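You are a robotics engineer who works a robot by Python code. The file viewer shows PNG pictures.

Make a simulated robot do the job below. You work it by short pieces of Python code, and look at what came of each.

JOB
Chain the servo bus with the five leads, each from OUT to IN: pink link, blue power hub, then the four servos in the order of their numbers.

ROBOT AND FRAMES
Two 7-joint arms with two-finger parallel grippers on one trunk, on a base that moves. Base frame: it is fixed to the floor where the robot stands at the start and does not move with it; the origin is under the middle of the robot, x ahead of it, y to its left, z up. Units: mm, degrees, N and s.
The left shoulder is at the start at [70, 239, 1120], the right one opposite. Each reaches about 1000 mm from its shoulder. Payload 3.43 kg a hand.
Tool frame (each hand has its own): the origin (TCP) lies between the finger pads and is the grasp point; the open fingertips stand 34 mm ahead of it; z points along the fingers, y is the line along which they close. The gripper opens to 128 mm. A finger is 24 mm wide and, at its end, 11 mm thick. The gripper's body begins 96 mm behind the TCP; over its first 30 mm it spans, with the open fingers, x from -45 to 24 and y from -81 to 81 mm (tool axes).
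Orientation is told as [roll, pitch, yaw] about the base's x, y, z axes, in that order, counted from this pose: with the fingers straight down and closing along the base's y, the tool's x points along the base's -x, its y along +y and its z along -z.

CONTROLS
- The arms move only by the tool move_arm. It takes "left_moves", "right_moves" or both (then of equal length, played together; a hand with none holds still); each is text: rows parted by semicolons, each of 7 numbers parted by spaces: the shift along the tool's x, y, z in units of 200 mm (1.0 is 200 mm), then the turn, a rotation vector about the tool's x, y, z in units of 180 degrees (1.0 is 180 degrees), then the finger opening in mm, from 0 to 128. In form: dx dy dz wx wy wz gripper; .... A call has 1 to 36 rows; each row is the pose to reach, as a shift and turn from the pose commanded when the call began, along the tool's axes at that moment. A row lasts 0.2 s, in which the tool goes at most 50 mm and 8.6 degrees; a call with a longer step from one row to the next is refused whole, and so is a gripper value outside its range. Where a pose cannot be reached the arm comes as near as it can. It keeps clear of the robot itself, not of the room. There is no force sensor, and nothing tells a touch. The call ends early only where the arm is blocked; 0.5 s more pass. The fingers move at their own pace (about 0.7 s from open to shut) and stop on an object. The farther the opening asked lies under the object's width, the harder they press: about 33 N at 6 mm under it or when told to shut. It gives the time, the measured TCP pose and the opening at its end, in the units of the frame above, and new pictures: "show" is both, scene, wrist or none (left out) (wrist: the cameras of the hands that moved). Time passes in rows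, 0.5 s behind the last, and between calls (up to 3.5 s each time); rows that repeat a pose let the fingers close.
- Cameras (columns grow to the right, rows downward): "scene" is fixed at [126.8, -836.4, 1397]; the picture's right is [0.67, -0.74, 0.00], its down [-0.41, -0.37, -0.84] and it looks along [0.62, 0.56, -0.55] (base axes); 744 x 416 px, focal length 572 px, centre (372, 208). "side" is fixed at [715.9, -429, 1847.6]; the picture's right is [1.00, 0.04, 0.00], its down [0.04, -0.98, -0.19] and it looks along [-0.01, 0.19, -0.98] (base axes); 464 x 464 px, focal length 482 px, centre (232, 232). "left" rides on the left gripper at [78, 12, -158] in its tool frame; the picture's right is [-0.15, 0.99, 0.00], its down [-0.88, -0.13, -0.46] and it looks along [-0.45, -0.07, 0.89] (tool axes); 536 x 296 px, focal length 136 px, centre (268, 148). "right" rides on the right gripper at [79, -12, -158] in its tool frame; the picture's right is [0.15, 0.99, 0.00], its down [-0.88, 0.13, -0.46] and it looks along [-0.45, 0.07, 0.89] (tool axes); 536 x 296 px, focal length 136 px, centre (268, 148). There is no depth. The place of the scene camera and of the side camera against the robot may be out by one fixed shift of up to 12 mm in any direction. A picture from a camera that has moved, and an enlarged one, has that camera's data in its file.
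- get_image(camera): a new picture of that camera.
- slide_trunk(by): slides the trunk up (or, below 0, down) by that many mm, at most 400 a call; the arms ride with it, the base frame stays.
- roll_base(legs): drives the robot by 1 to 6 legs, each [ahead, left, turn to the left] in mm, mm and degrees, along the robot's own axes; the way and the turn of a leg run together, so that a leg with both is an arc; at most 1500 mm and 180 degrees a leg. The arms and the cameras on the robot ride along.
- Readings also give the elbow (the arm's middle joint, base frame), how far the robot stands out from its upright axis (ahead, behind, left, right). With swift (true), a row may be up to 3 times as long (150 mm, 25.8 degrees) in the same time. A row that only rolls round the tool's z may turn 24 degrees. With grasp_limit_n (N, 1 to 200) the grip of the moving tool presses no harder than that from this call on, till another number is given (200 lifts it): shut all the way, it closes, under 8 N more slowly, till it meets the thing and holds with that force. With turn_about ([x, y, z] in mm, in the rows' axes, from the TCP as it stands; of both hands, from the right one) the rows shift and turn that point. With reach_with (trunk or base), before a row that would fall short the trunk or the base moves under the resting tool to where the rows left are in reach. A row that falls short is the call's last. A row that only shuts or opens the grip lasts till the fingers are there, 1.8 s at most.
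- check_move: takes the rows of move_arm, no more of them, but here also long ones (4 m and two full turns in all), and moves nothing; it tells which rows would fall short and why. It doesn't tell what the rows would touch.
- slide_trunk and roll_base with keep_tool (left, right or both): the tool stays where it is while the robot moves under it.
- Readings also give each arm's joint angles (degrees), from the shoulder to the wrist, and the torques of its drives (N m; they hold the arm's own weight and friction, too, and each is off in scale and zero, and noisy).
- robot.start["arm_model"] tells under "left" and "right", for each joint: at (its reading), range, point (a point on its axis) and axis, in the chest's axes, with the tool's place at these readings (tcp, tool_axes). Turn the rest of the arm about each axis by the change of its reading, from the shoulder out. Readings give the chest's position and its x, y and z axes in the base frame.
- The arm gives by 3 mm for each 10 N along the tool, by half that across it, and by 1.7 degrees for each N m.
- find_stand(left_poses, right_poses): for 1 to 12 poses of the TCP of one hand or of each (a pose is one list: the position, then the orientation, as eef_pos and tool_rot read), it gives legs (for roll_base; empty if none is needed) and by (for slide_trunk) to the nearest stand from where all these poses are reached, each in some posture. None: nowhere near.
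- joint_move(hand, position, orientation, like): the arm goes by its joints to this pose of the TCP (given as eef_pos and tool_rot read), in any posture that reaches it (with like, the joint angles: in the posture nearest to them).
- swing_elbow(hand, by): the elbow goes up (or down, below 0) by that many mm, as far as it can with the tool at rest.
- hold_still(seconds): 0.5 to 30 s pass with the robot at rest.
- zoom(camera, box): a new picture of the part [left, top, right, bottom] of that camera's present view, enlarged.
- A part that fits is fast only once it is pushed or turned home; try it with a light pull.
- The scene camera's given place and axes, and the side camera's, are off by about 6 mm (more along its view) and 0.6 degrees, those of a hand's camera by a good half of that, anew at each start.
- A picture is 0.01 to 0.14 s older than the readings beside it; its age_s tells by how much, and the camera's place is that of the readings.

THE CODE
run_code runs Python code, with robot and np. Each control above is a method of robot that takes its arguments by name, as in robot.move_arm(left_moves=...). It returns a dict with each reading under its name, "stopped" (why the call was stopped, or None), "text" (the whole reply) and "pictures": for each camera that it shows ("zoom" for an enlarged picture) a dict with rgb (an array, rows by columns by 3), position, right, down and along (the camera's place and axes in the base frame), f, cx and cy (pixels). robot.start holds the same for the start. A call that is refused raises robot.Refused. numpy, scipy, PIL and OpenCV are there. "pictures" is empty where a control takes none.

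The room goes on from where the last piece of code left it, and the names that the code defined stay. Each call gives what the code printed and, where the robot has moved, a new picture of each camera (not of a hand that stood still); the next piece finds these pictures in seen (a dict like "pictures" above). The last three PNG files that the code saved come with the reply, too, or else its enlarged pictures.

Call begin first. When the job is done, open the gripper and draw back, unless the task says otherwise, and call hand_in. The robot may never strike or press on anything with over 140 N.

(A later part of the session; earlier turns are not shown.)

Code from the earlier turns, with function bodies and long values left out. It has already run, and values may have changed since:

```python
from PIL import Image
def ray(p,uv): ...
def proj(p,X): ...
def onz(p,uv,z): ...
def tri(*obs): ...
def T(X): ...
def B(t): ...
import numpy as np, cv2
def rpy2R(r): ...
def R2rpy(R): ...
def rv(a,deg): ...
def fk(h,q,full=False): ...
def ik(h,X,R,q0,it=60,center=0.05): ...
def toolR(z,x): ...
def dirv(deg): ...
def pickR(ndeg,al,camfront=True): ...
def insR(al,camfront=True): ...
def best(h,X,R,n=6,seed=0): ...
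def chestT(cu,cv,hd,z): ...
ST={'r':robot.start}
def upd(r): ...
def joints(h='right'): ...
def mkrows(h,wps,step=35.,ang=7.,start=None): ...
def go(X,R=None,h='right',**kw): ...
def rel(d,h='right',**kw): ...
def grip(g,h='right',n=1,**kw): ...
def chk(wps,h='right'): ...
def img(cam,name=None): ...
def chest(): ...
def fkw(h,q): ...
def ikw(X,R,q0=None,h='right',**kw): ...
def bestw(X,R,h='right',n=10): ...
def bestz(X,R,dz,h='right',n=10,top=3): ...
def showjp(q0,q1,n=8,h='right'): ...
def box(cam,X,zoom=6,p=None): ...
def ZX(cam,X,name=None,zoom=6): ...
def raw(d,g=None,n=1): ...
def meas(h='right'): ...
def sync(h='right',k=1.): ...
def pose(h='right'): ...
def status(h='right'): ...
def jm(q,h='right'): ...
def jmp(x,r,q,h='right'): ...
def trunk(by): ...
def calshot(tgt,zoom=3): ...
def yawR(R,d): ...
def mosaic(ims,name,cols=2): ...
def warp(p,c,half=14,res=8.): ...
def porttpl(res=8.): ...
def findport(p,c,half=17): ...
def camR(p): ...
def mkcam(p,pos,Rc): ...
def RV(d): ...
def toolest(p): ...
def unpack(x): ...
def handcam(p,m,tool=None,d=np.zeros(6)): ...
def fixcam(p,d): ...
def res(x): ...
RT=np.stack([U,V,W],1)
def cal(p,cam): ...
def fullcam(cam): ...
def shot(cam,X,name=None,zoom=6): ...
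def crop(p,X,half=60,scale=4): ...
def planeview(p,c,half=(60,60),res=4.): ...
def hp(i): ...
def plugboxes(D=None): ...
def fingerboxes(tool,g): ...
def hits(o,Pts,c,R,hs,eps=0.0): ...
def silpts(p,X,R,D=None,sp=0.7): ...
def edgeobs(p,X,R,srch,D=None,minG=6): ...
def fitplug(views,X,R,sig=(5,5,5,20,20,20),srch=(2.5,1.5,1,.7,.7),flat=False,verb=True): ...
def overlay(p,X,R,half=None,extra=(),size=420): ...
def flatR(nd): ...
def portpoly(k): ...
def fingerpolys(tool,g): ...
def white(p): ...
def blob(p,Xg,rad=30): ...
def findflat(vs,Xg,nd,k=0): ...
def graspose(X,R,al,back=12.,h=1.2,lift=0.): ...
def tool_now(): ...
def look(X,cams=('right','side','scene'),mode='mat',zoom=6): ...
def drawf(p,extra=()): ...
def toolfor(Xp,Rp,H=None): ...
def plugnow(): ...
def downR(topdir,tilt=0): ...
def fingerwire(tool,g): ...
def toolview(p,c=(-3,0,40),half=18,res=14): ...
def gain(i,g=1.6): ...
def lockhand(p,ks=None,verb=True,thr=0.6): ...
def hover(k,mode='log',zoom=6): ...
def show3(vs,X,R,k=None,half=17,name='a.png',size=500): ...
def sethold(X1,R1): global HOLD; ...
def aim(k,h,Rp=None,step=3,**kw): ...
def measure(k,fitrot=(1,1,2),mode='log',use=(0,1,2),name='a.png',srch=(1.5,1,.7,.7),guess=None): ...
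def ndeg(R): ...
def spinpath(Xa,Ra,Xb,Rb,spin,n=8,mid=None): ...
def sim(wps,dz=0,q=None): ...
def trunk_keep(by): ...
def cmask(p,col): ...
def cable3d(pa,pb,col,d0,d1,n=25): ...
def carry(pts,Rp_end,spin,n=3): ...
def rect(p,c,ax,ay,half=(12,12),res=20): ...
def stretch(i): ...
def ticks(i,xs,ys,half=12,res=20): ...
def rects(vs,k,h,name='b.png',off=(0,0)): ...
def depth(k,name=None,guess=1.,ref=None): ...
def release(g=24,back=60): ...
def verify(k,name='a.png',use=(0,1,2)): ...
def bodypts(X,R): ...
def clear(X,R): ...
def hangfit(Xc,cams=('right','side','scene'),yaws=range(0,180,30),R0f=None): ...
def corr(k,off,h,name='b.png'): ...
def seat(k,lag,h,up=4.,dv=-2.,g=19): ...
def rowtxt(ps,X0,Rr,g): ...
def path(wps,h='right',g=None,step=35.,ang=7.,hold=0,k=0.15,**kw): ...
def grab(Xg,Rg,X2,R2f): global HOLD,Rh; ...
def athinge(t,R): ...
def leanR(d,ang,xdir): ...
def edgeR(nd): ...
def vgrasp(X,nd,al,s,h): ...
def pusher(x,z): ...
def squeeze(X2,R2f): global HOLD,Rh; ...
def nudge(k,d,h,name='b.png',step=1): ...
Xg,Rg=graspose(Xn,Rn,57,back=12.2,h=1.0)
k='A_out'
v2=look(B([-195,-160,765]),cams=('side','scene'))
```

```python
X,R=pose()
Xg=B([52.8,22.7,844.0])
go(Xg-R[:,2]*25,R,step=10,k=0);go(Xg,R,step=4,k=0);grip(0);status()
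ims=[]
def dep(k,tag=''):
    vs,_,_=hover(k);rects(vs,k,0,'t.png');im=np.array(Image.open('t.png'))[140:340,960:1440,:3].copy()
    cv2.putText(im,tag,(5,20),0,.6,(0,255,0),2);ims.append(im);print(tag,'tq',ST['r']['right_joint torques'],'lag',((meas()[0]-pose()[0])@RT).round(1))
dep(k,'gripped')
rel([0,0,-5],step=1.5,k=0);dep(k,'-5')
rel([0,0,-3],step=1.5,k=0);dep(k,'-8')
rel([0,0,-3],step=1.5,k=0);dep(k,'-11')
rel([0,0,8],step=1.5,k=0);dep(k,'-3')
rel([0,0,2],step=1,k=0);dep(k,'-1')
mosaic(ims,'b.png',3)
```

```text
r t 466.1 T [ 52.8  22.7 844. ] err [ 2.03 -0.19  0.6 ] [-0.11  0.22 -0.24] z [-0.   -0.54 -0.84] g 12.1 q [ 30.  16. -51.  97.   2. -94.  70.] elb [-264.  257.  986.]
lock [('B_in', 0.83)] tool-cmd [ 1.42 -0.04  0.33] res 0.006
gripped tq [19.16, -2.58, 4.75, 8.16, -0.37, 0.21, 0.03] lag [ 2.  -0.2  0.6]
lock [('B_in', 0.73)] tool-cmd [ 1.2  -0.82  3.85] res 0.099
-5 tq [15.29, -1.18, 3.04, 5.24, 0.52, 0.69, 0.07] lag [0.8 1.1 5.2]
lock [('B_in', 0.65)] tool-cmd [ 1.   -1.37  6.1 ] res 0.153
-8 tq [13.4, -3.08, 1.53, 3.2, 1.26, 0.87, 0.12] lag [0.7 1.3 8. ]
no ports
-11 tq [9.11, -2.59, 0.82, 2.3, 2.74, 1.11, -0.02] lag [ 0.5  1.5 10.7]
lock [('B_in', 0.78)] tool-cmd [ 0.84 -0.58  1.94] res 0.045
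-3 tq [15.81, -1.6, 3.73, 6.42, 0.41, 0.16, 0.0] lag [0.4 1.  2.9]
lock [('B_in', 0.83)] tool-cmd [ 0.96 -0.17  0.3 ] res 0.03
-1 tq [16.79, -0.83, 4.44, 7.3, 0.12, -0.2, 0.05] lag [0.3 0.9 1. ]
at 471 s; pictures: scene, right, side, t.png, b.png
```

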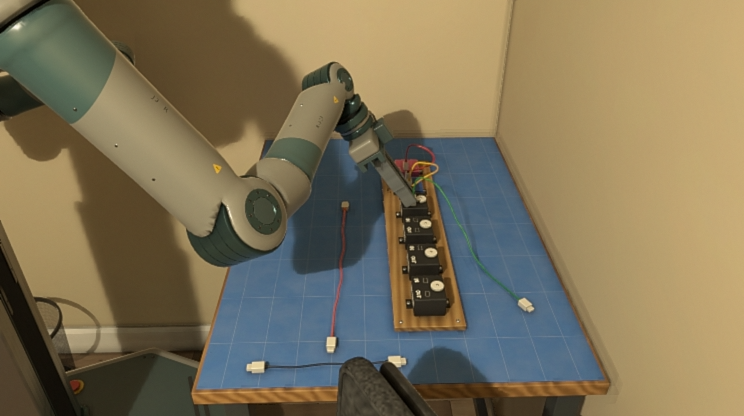

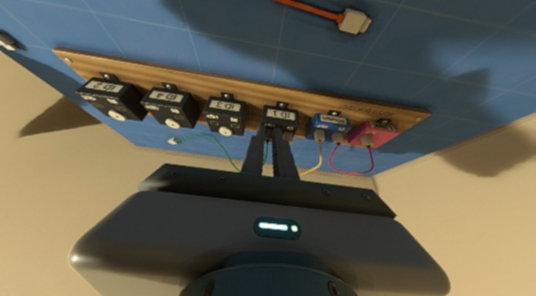

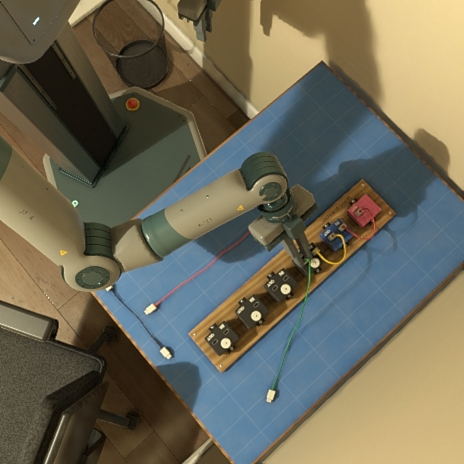

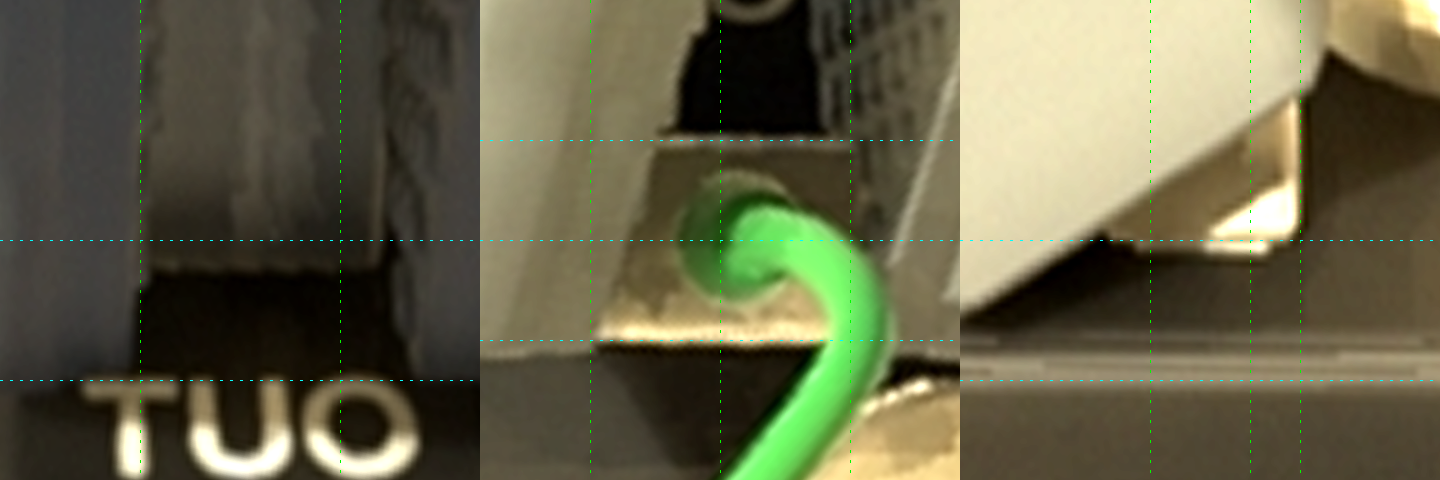

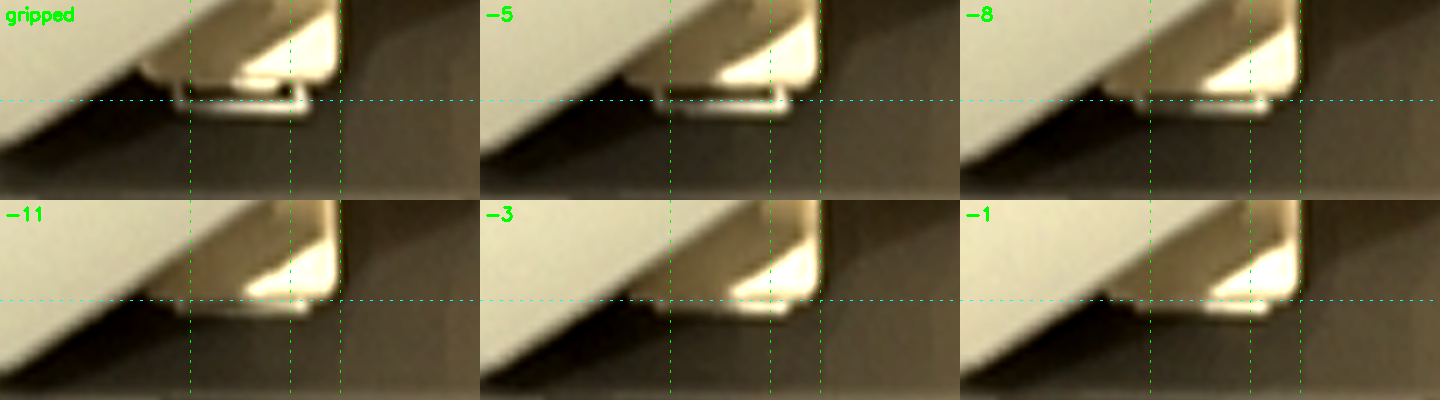

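```python
grip(19);X,R=pose();Xg=X.copy();go(X-R[:,2]*45+[0,0,3],R,step=10);status()
verify('A_out')
vs,_,_=hover(k);rects(vs,k,0)
```

```text
r t 472.7 T [ 52.83  47.29 883.87] err [-0.06  0.49  0.73] [-0.18  0.12  0.01] z [-0.   -0.54 -0.84] g 18.7 q [  30.   16.  -51.  105.    2. -102.   70.] elb [-263.  256.  988.]
lock [('B_in', 0.84)] tool-cmd [ 0.34 -0.18  0.59] res 0.021
plug [ 53.32  -0.03 805.77] n [-0.02 -0.01 -1.  ] w [-1.    0.03  0.02]  right:65/0.09/-0.09 side:101/0.07/-0.01 scene:79/0.10/-0.09
A_out [ 0.3  -0.03  0.06]
lock [('B_in', 0.84)] tool-cmd [ 0.34 -0.18  0.58] res 0.021
at 473 s; pictures: scene, right, side, a.png, b.png
```

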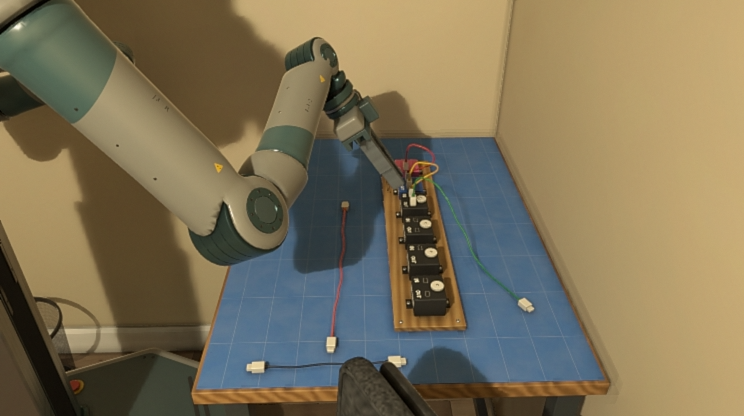

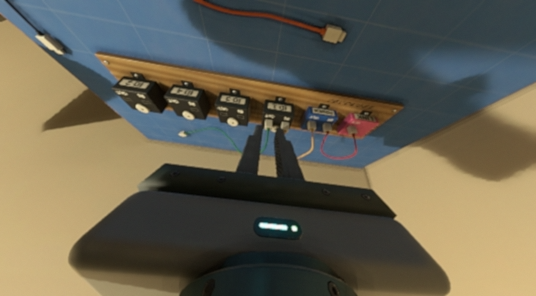

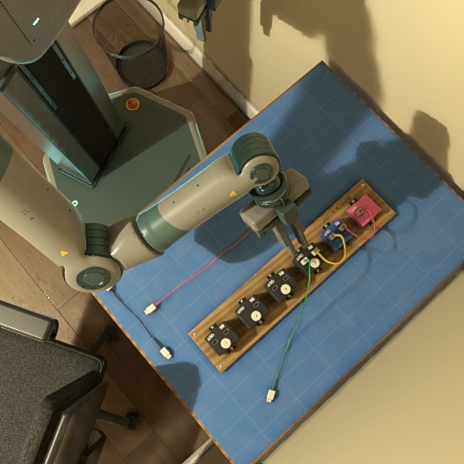

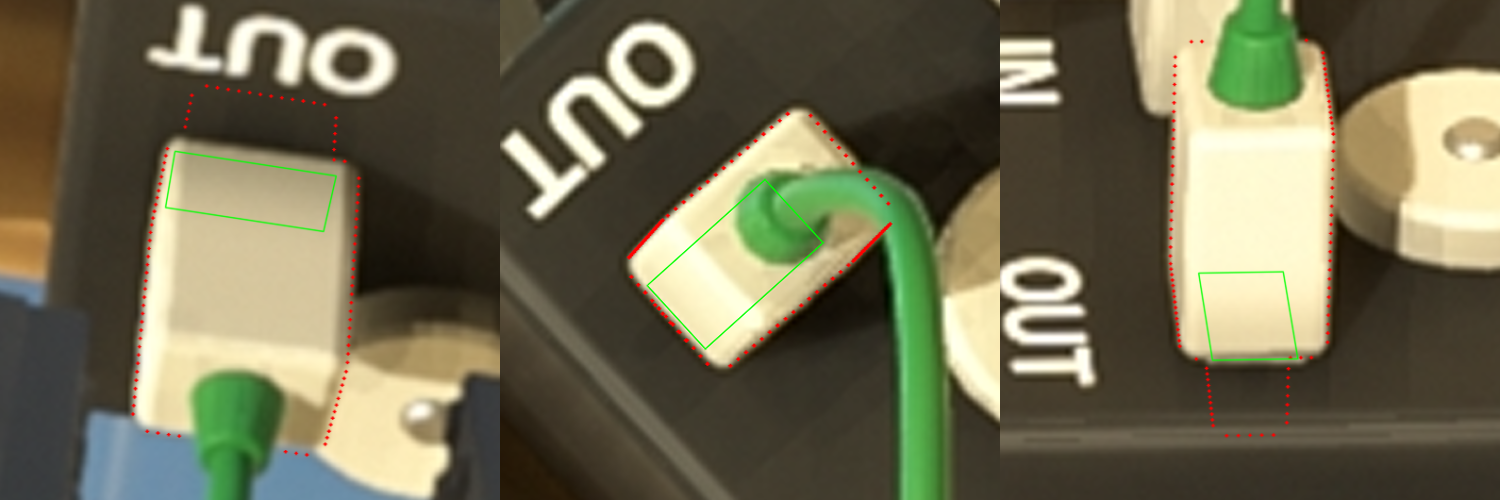

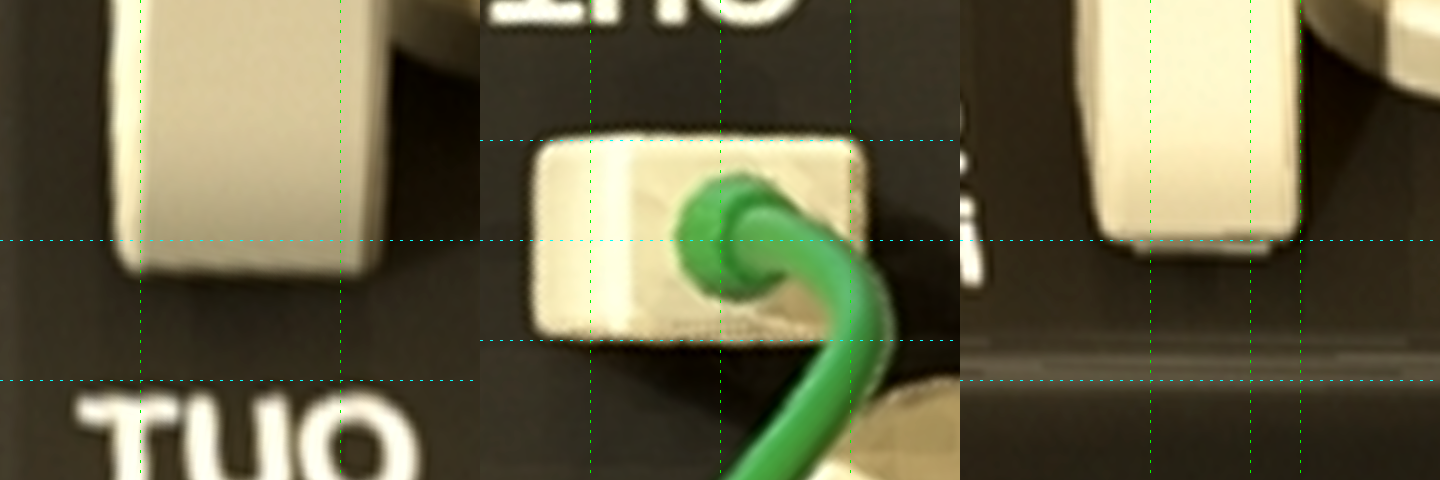

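```python
X,R=pose();Xg=B([52.0,22.9,843.3])
go(Xg-R[:,2]*15,R,step=10,k=0);go(Xg,R,step=3,k=0);grip(0);status()
ims=[];dep(k,'gripped')
rel([0,0,-9],step=1.5,k=0);dep(k,'-9')
rel([0,0,9],step=1.5,k=0);dep(k,'0')
rel([0,0,1.6],step=1,k=0);dep(k,'+1.6')
rel([0,0,-10.6],step=1.5,k=0);dep(k,'-9')
rel([0,0,7.5],step=1.5,k=0);dep(k,'-1.5')
mosaic(ims,'c.png',3)
grip(19);X,R=pose();go(X-R[:,2]*50+[0,0,3],R,step=10);status()
verify('A_out')
```

```text
r t 475.8 T [ 52.   22.9 843.3] err [-0.38  0.45  1.  ] [-0.08  0.2  -0.14] z [-0.   -0.54 -0.84] g 11.7 q [ 30.  16. -50.  98.   2. -94.  70.] elb [-265.  260.  985.]
lock [('B_in', 0.81)] tool-cmd [-0.22 -0.37  1.04] res 0.024
gripped tq [19.15, -2.59, 4.23, 7.27, -0.46, 0.13, 0.05] lag [-0.4  0.4  1. ]
no ports
-9 tq [11.11, -0.78, 1.42, 2.55, 1.42, 0.31, 0.12] lag [0.9 1.8 9.3]
lock [('B_in', 0.84)] tool-cmd [ 0.88 -0.06  0.77] res 0.015
0 tq [20.96, 0.03, 6.22, 8.4, -1.46, 0.0, 0.08] lag [0.9 1.  0.8]
lock [('B_in', 0.87)] tool-cmd [ 0.84  0.08 -0.57] res 0.042
+1.6 tq [22.49, -0.34, 6.37, 8.58, -1.72, -0.22, 0.01] lag [-0.1 -0.1 -0.4]
no ports
-9 tq [12.97, -0.08, 3.13, 2.41, 1.1, 0.36, 0.08] lag [-0.3  1.8  8.7]
lock [('B_in', 0.8)] tool-cmd [ 0.87 -0.34  1.82] res 0.045
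-1.5 tq [19.14, 1.03, 5.59, 6.31, -0.87, 0.4, 0.04] lag [-0.3  1.2  1.6]
r t 485.9 T [ 52.35  50.14 886.69] err [ 1.63 -0.06 -0.19] [0.02 0.17 0.05] z [-0.   -0.54 -0.84] g 18.9 q [  30.   15.  -50.  106.    2. -102.   69.] elb [-262.  258.  987.]
lock [('B_in', 0.88)] tool-cmd [ 1.81 -0.03 -0.33] res 0.069
plug [ 53.    -0.13 805.51] n [-0.01 -0.01 -1.  ] w [-1.    0.01  0.01]  right:65/0.11/-0.10 side:93/0.08/-0.01 scene:77/0.10/-0.10
A_out [-0.02 -0.13 -0.2 ]
at 486 s; pictures: scene, side, t.png, c.png, a.png
```

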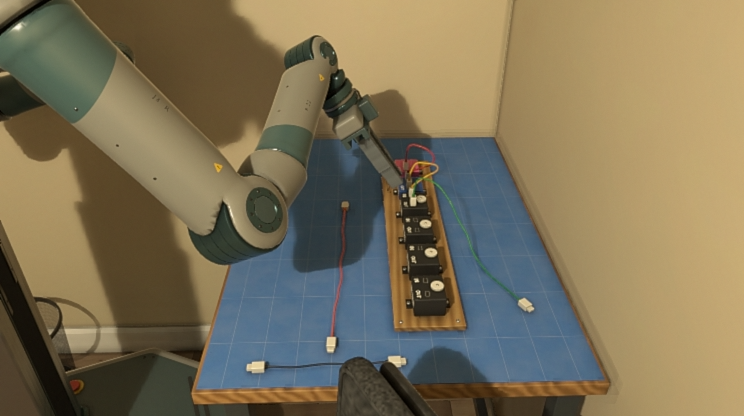

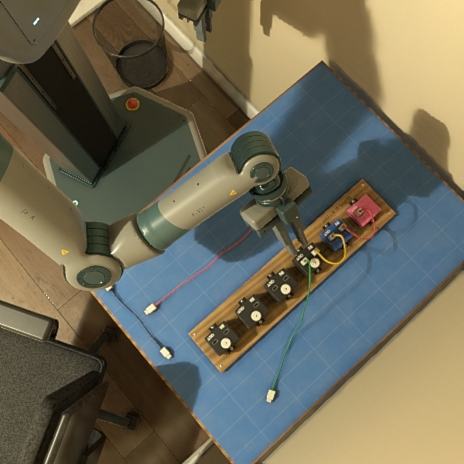

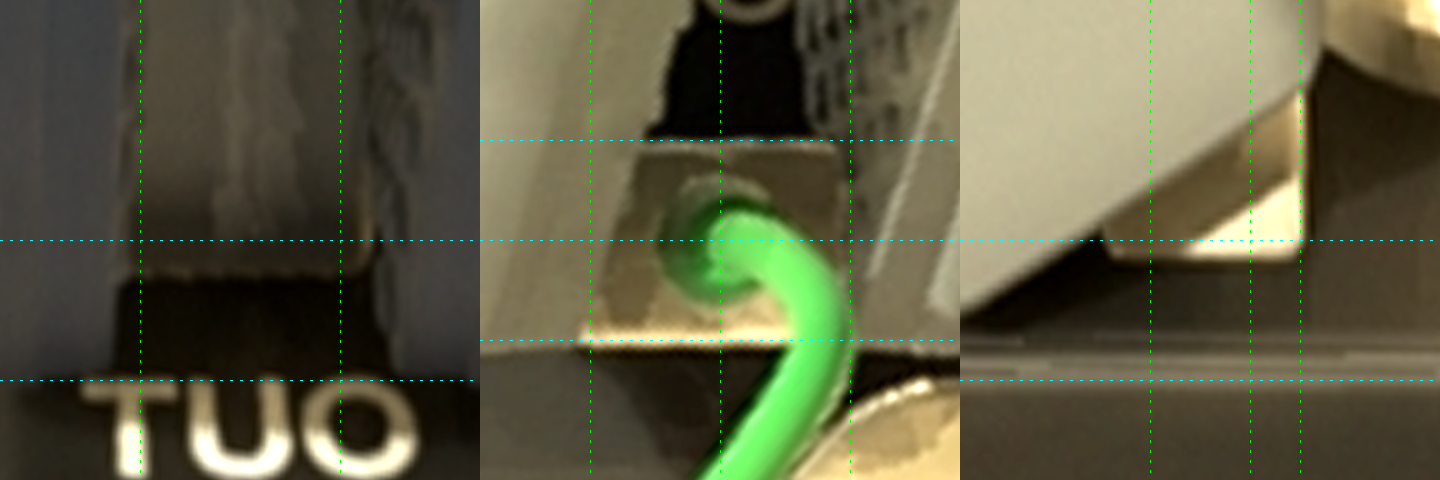

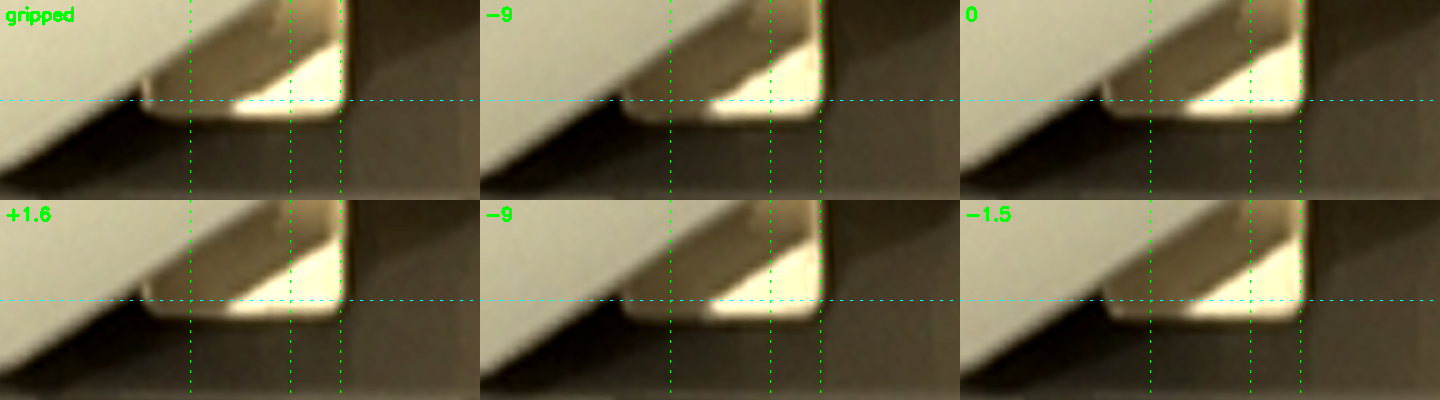

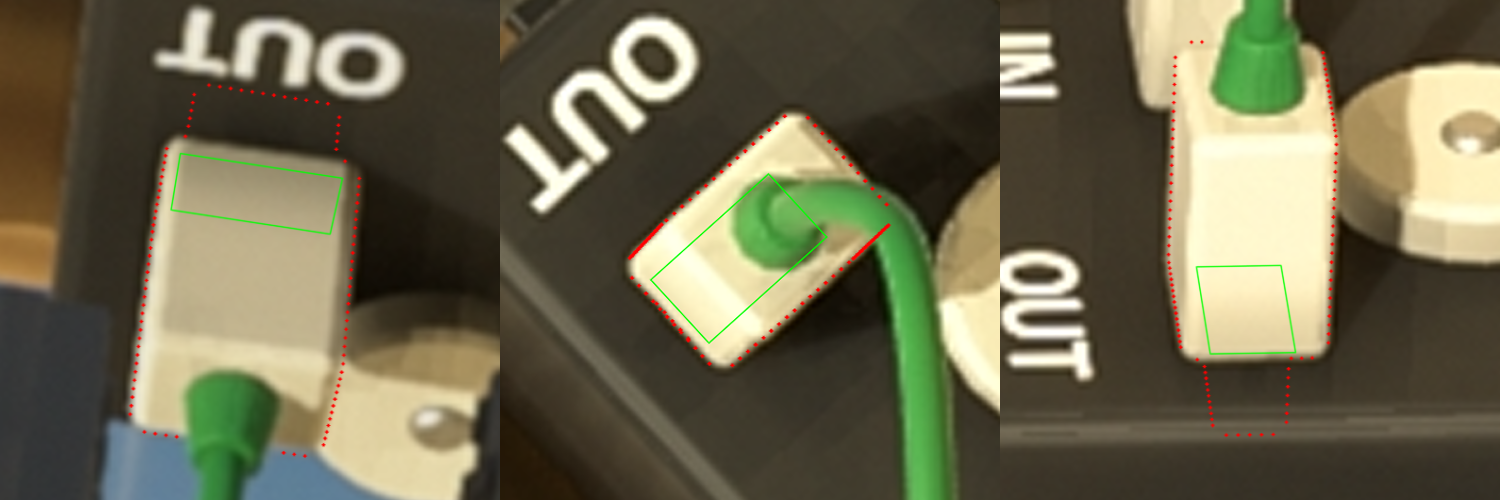

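```python
v2=look(B([-195,-160,765]),cams=('side','scene'))
r=findflat(v2,[-200,-165],-148);print(r if r is None else (T(r[0]),RT.T@r[1][:,0]))
Xg,Rg=r[0],r[1];print(ndeg(Rg[:,0]) if callable(ndeg) else '')
show3(v2,Xg,Rg,half=22)
print(chest()[0],joints())
```

```text
plug [-193.52 -165.21  764.34] n [-0.88 -0.47  0.01] w [ 0.47 -0.88 -0.01]  side:112/0.09/-0.08 scene:98/0.04/0.04
(array([-193.52, -165.21,  764.34]), array([-0.88, -0.47,  0.01]))
Traceback (most recent call last):
  File "code131", line 3, in <module>
    Xg,Rg=r[0],r[1];print(ndeg(Rg[:,0]) if callable(ndeg) else '')
                          ~~~~^^^^^^^^^
  File "code52", line 2, in ndeg
    def ndeg(R): n=R[:,0]@RT;return np.degrees(np.arctan2(n[1],n[0]))
                   ~^^^^^
IndexError: too many indices for array: array is 1-dimensional, but 2 were indexed
at 486 s; pictures: 899_zoom.png, 900_zoom.png
```

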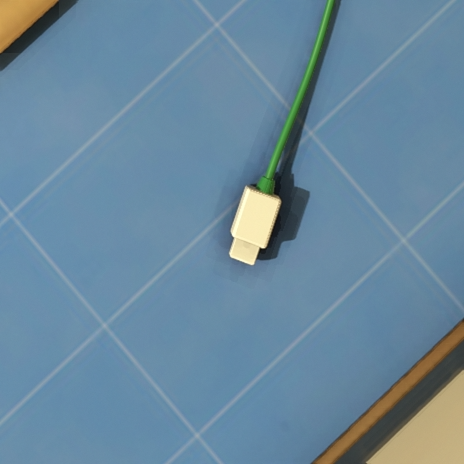

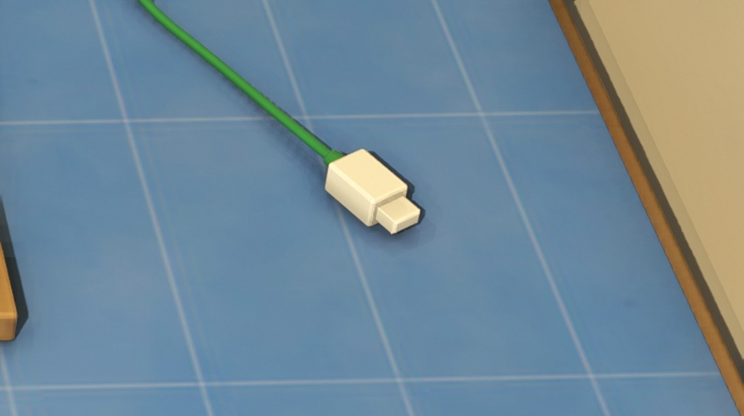

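```python
print(ndeg(Rg))
pa=shot('side',B([-70,-90,800]),zoom=2.2);pb=shot('scene',B([-70,-90,800]),zoom=2.2)
C3=cable3d(pa,pb,'grn',900,1150);c=T(C3);c=c[np.argsort(c[:,0])];print(c.round())
for al in (40,45,50,55):
    Xt,Rt=graspose(Xg,Rg,al,12,1);print(al,T(Xt).round(),clear(Xt,Rt))
    b=T(Xt+np.array([[-48,0,-96],[-48,0,-135],[-24,0,-96],[-24,0,-165]])@Rt.T);print(b.round())
    for dz in (-100,-50): print(' dz',dz);bestz(Xt,Rt,dz)
mosaic([pa['rgb'],pb['rgb']],'a.png')
```

```text
-151.87036961537837
[[ 53.  -4. 850.]]
40 [-171. -154.  794.] vmin -209 umax 34 zmin 836 zmin_over_row 852.0
[[ -84. -107.  836.]
 [ -62.  -96.  866.]
 [-100. -116.  851.]
 [ -61.  -95.  904.]]
 dz -100
   mg 25 [  73.   28. -103.   64. -128.   90.  130.] elb [-285.   94. 1119.]
   mg 18 [  40.   -5.   11.   64.  -50.  -91. -109.] elb [-123.  241.  931.]
   mg 12 [  52.   25.  -57.   64.   16. -103.  -70.] elb [-284.  144. 1009.]
 dz -50
   mg 30 [  68.   25. -102.   57. -130.   85.  129.] elb [-266.  104. 1137.]
   mg 22 [ 39.   5.  -8.  57. -32. -93. -95.] elb [-181.  223.  977.]
   mg 18 [ 48.  21. -51.  57.   9. -97. -72.] elb [-262.  162. 1032.]
45 [-169. -152.  793.] vmin -204 umax 50 zmin 826 zmin_over_row 844.0
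[[ -79. -104.  826.]
 [ -54.  -91.  853.]
 [ -94. -112.  843.]
 [ -50.  -90.  891.]]
 dz -100
   mg 23 [  73.   26. -105.   63. -130.   92.  132.] elb [-268.   95. 1115.]
   mg 18 [ 39.   3.  -6.  63. -40. -97. -99.] elb [-168.  228.  926.]
   mg 10 [  48.   21.  -50.   63.    4. -105.  -74.] elb [-263.  160.  985.]
 dz -50
   mg 28 [  68.   23. -105.   55. -132.   87.  131.] elb [-247.  107. 1132.]
   mg 24 [ 38.   3.  -8.  55. -39. -91. -93.] elb [-168.  229.  975.]
   mg 17 [ 45.  17. -45.  55.  -3. -98. -75.] elb [-240.  177. 1015.]
50 [-167. -151.  791.] vmin -200 umax 64 zmin 815 zmin_over_row 834.0
[[ -74. -102.  815.]
 [ -48.  -88.  840.]
 [ -88. -109.  834.]
 [ -41.  -84.  878.]]
 dz -100
   mg 21 [  72.   23. -108.   61. -132.   94.  134.] elb [-250.   97. 1109.]
   mg 20 [ 38.   1.  -6.  61. -46. -95. -98.] elb [-156.  236.  923.]
   mg 10 [  45.   16.  -42.   61.  -10. -105.  -79.] elb [-238.  178.  963.]
 dz -50
   mg 26 [  68.   20. -108.   52. -133.   89.  133.] elb [-228.  111. 1125.]
   mg 24 [ 38.   2. -11.  52. -42. -91. -90.] elb [-165.  230.  975.]
   mg 9 [ 41. -14.  29.  52. 102.  73.  80.] elb [-73. 261. 992.]
55 [-164. -150.  789.] vmin -195 umax 77 zmin 804 zmin_over_row 825.0
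[[ -70. -100.  804.]
 [ -42.  -85.  827.]
 [ -82. -106.  824.]
 [ -32.  -80.  863.]]
 dz -100
   mg 22 [ 38.  -1.  -6.  58. -53. -93. -96.] elb [-146.  242.  921.]
   mg 19 [  72.   21. -111.   58. -133.   96.  135.] elb [-231.  100. 1102.]
   mg 9 [ 40. -14.  23.  58. 101.  77.  77.] elb [-68. 270. 938.]
 dz -50
   mg 25 [  67.   17. -111.   48. -135.   90.  134.] elb [-208.  117. 1116.]
   mg 24 [ 39.   1. -13.  48. -46. -90. -86.] elb [-157.  232.  976.]
   mg 10 [ 40. -13.  25.  48.  99.  74.  86.] elb [-78. 262. 989.]
at 486 s; pictures: a.png
```

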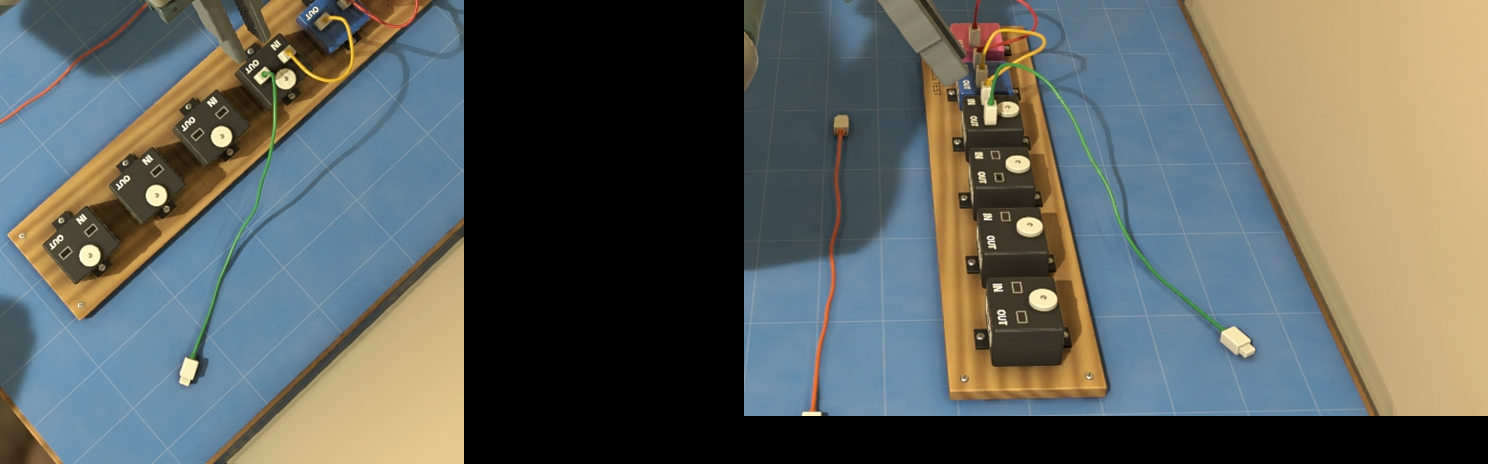

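```python
al=52
Xt,Rt=graspose(Xg,Rg,al,13,1)
X,R=pose();X1=B([30,60,970]);X2=Xt+[0,0,170]
w=[(X1,R)]+spinpath(X1,R,X2,Rt,-1,8)+[(Xt+[0,0,60],Rt)]
for dz in (-50,):
    print(dz);sim(w+[(Xt,Rt)],dz)
for X_,R_ in w: print(clear(X_,R_))
```

```text
-50
[ 30.  60. 970.] [  43.   20.  -52.  120.   17. -114.   76.] e39 mg1 elb [-266.  183. 1006.] wr [  30.  189. 1169.]
[  6.  34. 969.] [  56.   27.  -67.  116.   30. -114.   72.] e10 mg1 elb [-297.  132. 1080.] wr [  29.  161. 1166.]
[-19.   7. 968.] [  63.   30.  -75.  112.   36. -113.   59.] e0 mg2 elb [-308.  113. 1122.] wr [  27.  132. 1163.]
[-43. -19. 966.] [  69.   32.  -82.  107.   41. -111.   45.] e0 mg4 elb [-313.  100. 1157.] wr [  25.  103. 1157.]
[-67. -45. 965.] [  74.   32.  -89.  102.   45. -109.   29.] e0 mg6 elb [-313.   92. 1187.] wr [  22.   72. 1150.]
[-92. -71. 964.] [  78.   32.  -96.   96.   48. -107.   11.] e0 mg8 elb [-309.   86. 1210.] wr [  19.   39. 1141.]
[-116.  -98.  963.] [  81.   31. -101.   90.   50. -106.   -7.] e0 mg9 elb [-301.   83. 1226.] wr [  14.    6. 1130.]
[-140. -124.  962.] [  83.   30. -106.   82.   52. -105.  -26.] e0 mg10 elb [-290.   80. 1236.] wr [   8.  -28. 1118.]
[-165. -150.  960.] [  84.   28. -110.   74.   53. -104.  -46.] e0 mg11 elb [-276.   79. 1238.] wr [   1.  -63. 1104.]
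[-165. -150.  850.] [  73.   23. -110.   61.   48.  -96.  -45.] e0 mg19 elb [-246.   95. 1164.] wr [  1. -63. 994.]
[-165. -150.  790.] [  67.   19. -108.   51.   45.  -90.  -47.] e0 mg25 elb [-221.  114. 1118.] wr [  1. -63. 934.]
vmin 72 umax 116 zmin 1037 zmin_over_row None
vmin 42 umax 111 zmin 1017 zmin_over_row 1078.0
vmin 8 umax 97 zmin 1001 zmin_over_row 1055.0
vmin -32 umax 90 zmin 991 zmin_over_row 1039.0
vmin -70 umax 86 zmin 985 zmin_over_row 1023.0
vmin -104 umax 87 zmin 979 zmin_over_row 979.0
vmin -135 umax 83 zmin 979 zmin_over_row 979.0
vmin -165 umax 76 zmin 986 zmin_over_row 987.0
vmin -197 umax 71 zmin 981 zmin_over_row 1001.0
vmin -197 umax 71 zmin 871 zmin_over_row 891.0
at 486 s; pictures: none, as the robot has not moved
```

```python
X,R=pose();X1=B([10,50,900]);X2=Xt+[0,0,110]
w=[(X1,R)]+spinpath(X1,R,X2,Rt,-1,8)
sim(w[::2])
path(w,step=30,ang=7,g=25);status()
trunk_keep(-45);status()
go(Xt+[0,0,45],Rt,step=15);status()
vs=look(Xg);X1,R1=fitplug(vs,Xg,Rg,flat=True);show3(vs,X1,R1,half=30)
```

```text
[ 10.  50. 900.] [  29.   20.  -48.  112.    4. -104.   69.] e0 mg11 elb [-300.  258.  991.] wr [  10.  179. 1098.]
[-34.  -0. 900.] [  40.   26.  -59.  104.   13. -107.   44.] e0 mg8 elb [-315.  195. 1048.] wr [  12.  125. 1095.]
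[-77. -50. 900.] [  51.   29.  -70.   93.   21. -107.   15.] e0 mg8 elb [-315.  151. 1103.] wr [  12.   67. 1085.]
[-121. -100.  900.] [  60.   28.  -82.   80.   28. -105.  -16.] e0 mg10 elb [-297.  123. 1147.] wr [   9.    4. 1068.]
[-165. -150.  900.] [  66.   24.  -92.   61.   34. -102.  -52.] e0 mg13 elb [-260.  110. 1173.] wr [   1.  -63. 1044.]
r t 491.6 T [-164.92 -150.19  900.52] err [-1.36 -0.97  0.18] [-0.08  0.05 -0.03] z [-0.7  -0.37 -0.61] g 24.8 q [  65.   25.  -90.   63.   32. -103.  -53.] elb [-267.  111. 1166.]
r t 493.1 T [-165.46 -150.74  900.36] err [-0.53 -0.55 -0.16] [-0.02 -0.02 -0.11] z [-0.7  -0.37 -0.61] g 24.8 q [  67.   27.  -89.   68.   33. -107.  -54.] elb [-278.  102. 1144.]
r t 494.7 T [-164.7  -150.07  835.48] err [-0.11 -0.28 -0.08] [0.01 0.1  0.18] z [-0.7  -0.37 -0.61] g 24.8 q [  63.   23.  -90.   59.   30. -101.  -53.] elb [-255.  117. 1114.]
plug [-193.34 -165.38  764.13] n [-0.88 -0.47  0.01] w [ 0.47 -0.88 -0.  ]  right:71/0.33/-0.08 side:64/0.10/-0.08 scene:98/0.08/0.04
at 495 s; pictures: scene, right, left, side, a.png
```

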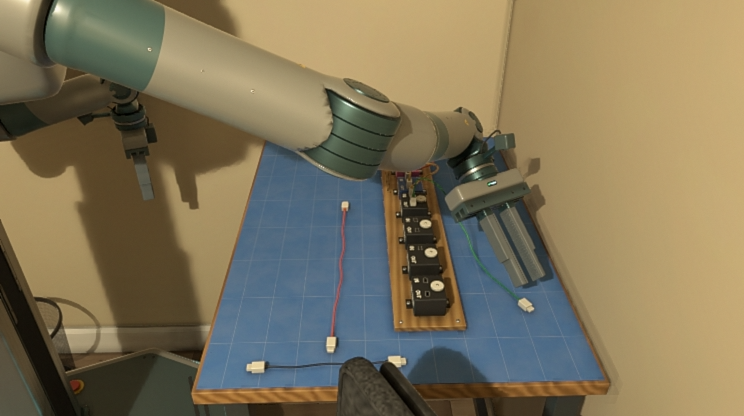

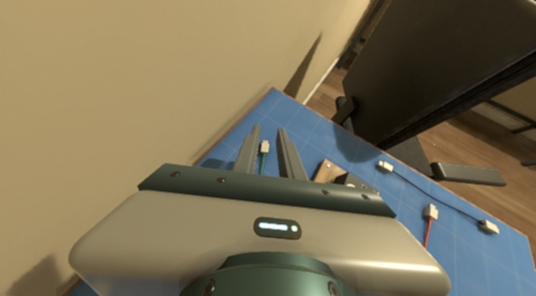

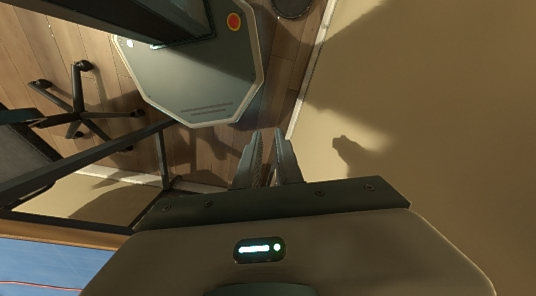

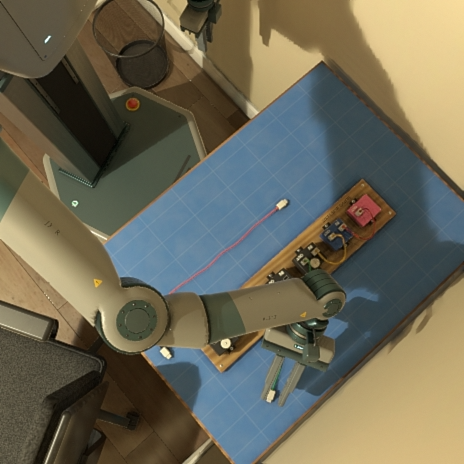

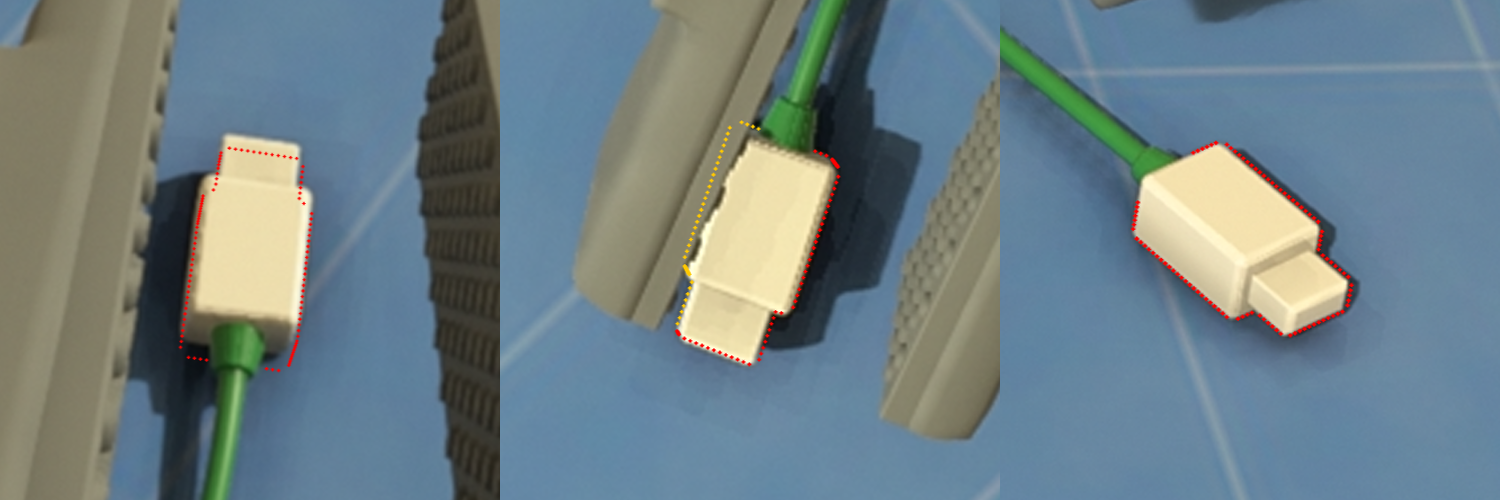

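```python
go(Xt+[0,0,8],Rt,step=7);status()
vs=look(Xg);mosaic([drawf(crop(p,Xg,half=int(40*p['f']/np.linalg.norm(p['position']-Xg)) if False else 130,scale=2)) for p in vs],'b.png',3)
X1,R1=fitplug(vs[1:],Xg,Rg,flat=True);show3(vs,X1,R1,half=30)
X2,R2=fitplug(vs[:1],X1,R1,flat=True,srch=(4,2.5,1.5,1,.7));print(R1.T@(X2-X1))
```

```text
r t 496.4 T [-164.85 -150.03  798.4 ] err [-0.96 -0.06 -0.5 ] [0.01 0.1  0.18] z [-0.7  -0.37 -0.61] g 24.8 q [ 60.  20. -90.  52.  29. -96. -53.] elb [-240.  125. 1094.]
plug [-193.46 -165.21  764.3 ] n [-0.88 -0.47  0.01] w [ 0.47 -0.88 -0.01]  side:112/0.17/-0.09 scene:84/0.04/0.03
plug [-194.19 -165.64  764.73] n [-0.88 -0.47 -0.  ] w [ 0.47 -0.88  0.01]  right:105/0.10/-0.04
[0.85 0.03 0.43]
at 496 s; pictures: scene, right, side, b.png, a.png
```

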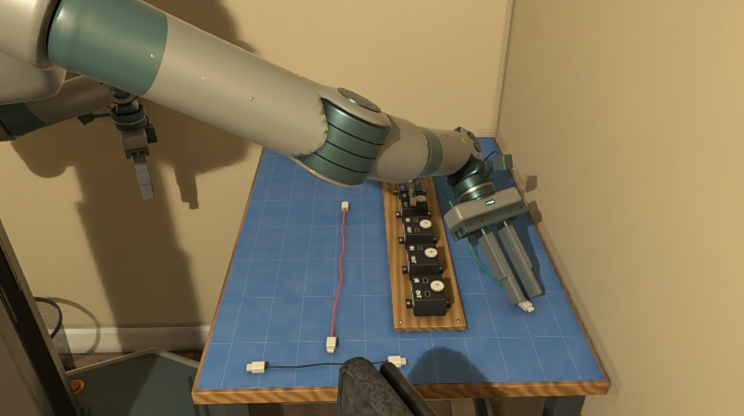

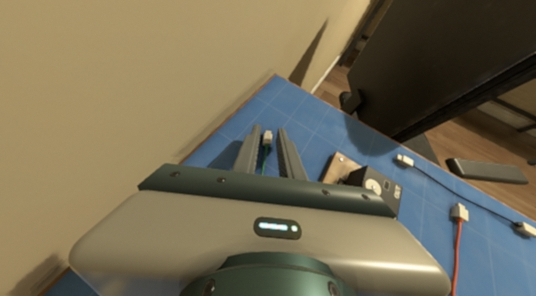

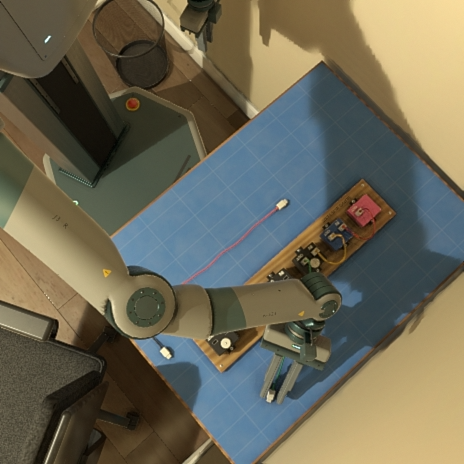

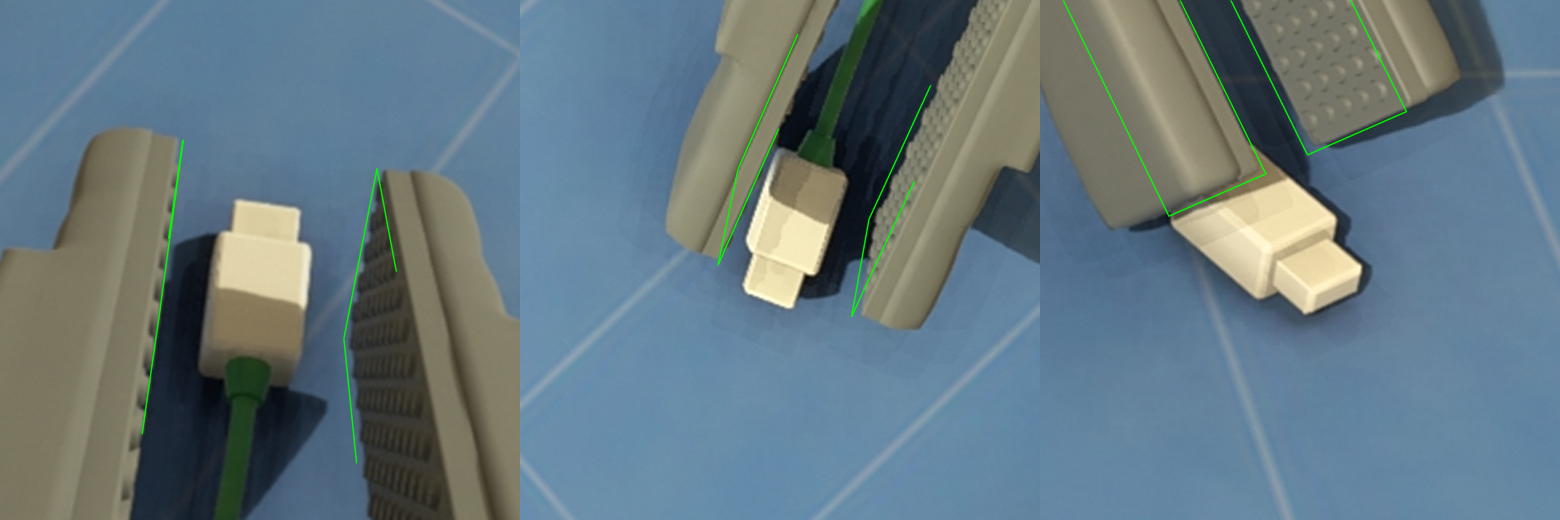

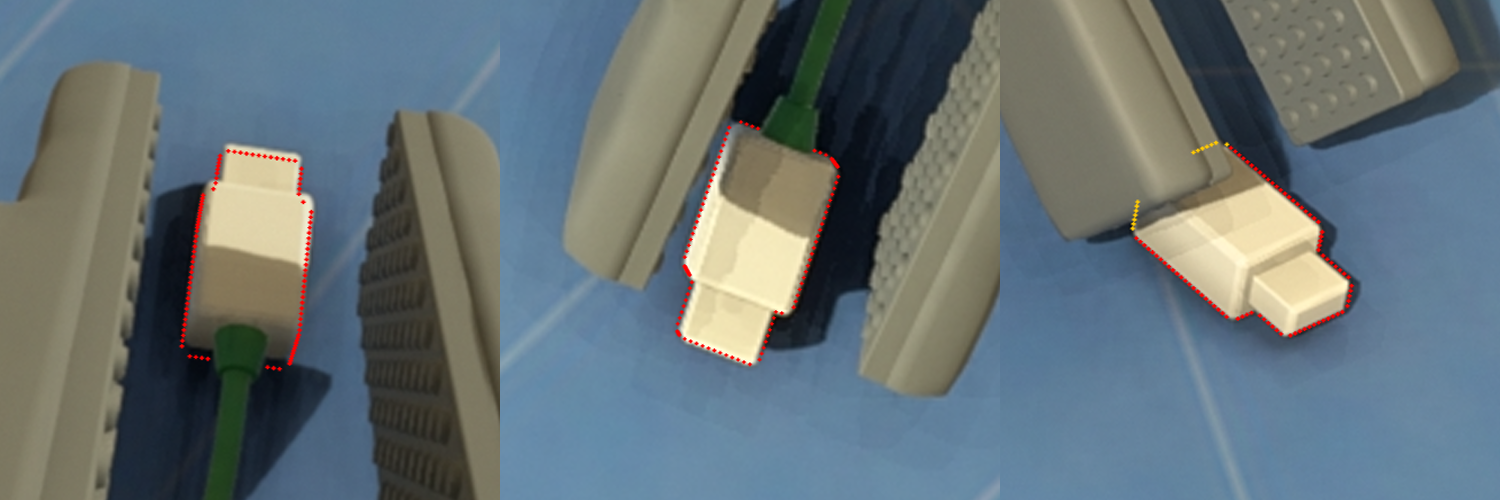

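```python
Xt,Rt=graspose(X1,R1,al,12.3,1)
go(Xt,Rt,step=3,k=0);grip(20);grip(16);status()
vs=look(X1);X2,R2=fitplug(vs,X1,R1,flat=True);show3(vs,X2,R2,half=25)
```

```text
r t 498.7 T [-165.23 -150.47  790.52] err [-0.17  1.09 -0.82] [-0.17  0.37  0.12] z [-0.7  -0.37 -0.61] g 16.1 q [ 60.  20. -90.  51.  29. -95. -53.] elb [-235.  129. 1087.]
plug [-193.47 -165.27  764.3 ] n [-0.89 -0.46  0.01] w [ 0.46 -0.89 -0.  ]  right:46/0.10/0.10 side:76/0.17/0.00 scene:74/0.10/0.04
at 499 s; pictures: scene, right, side, a.png
```

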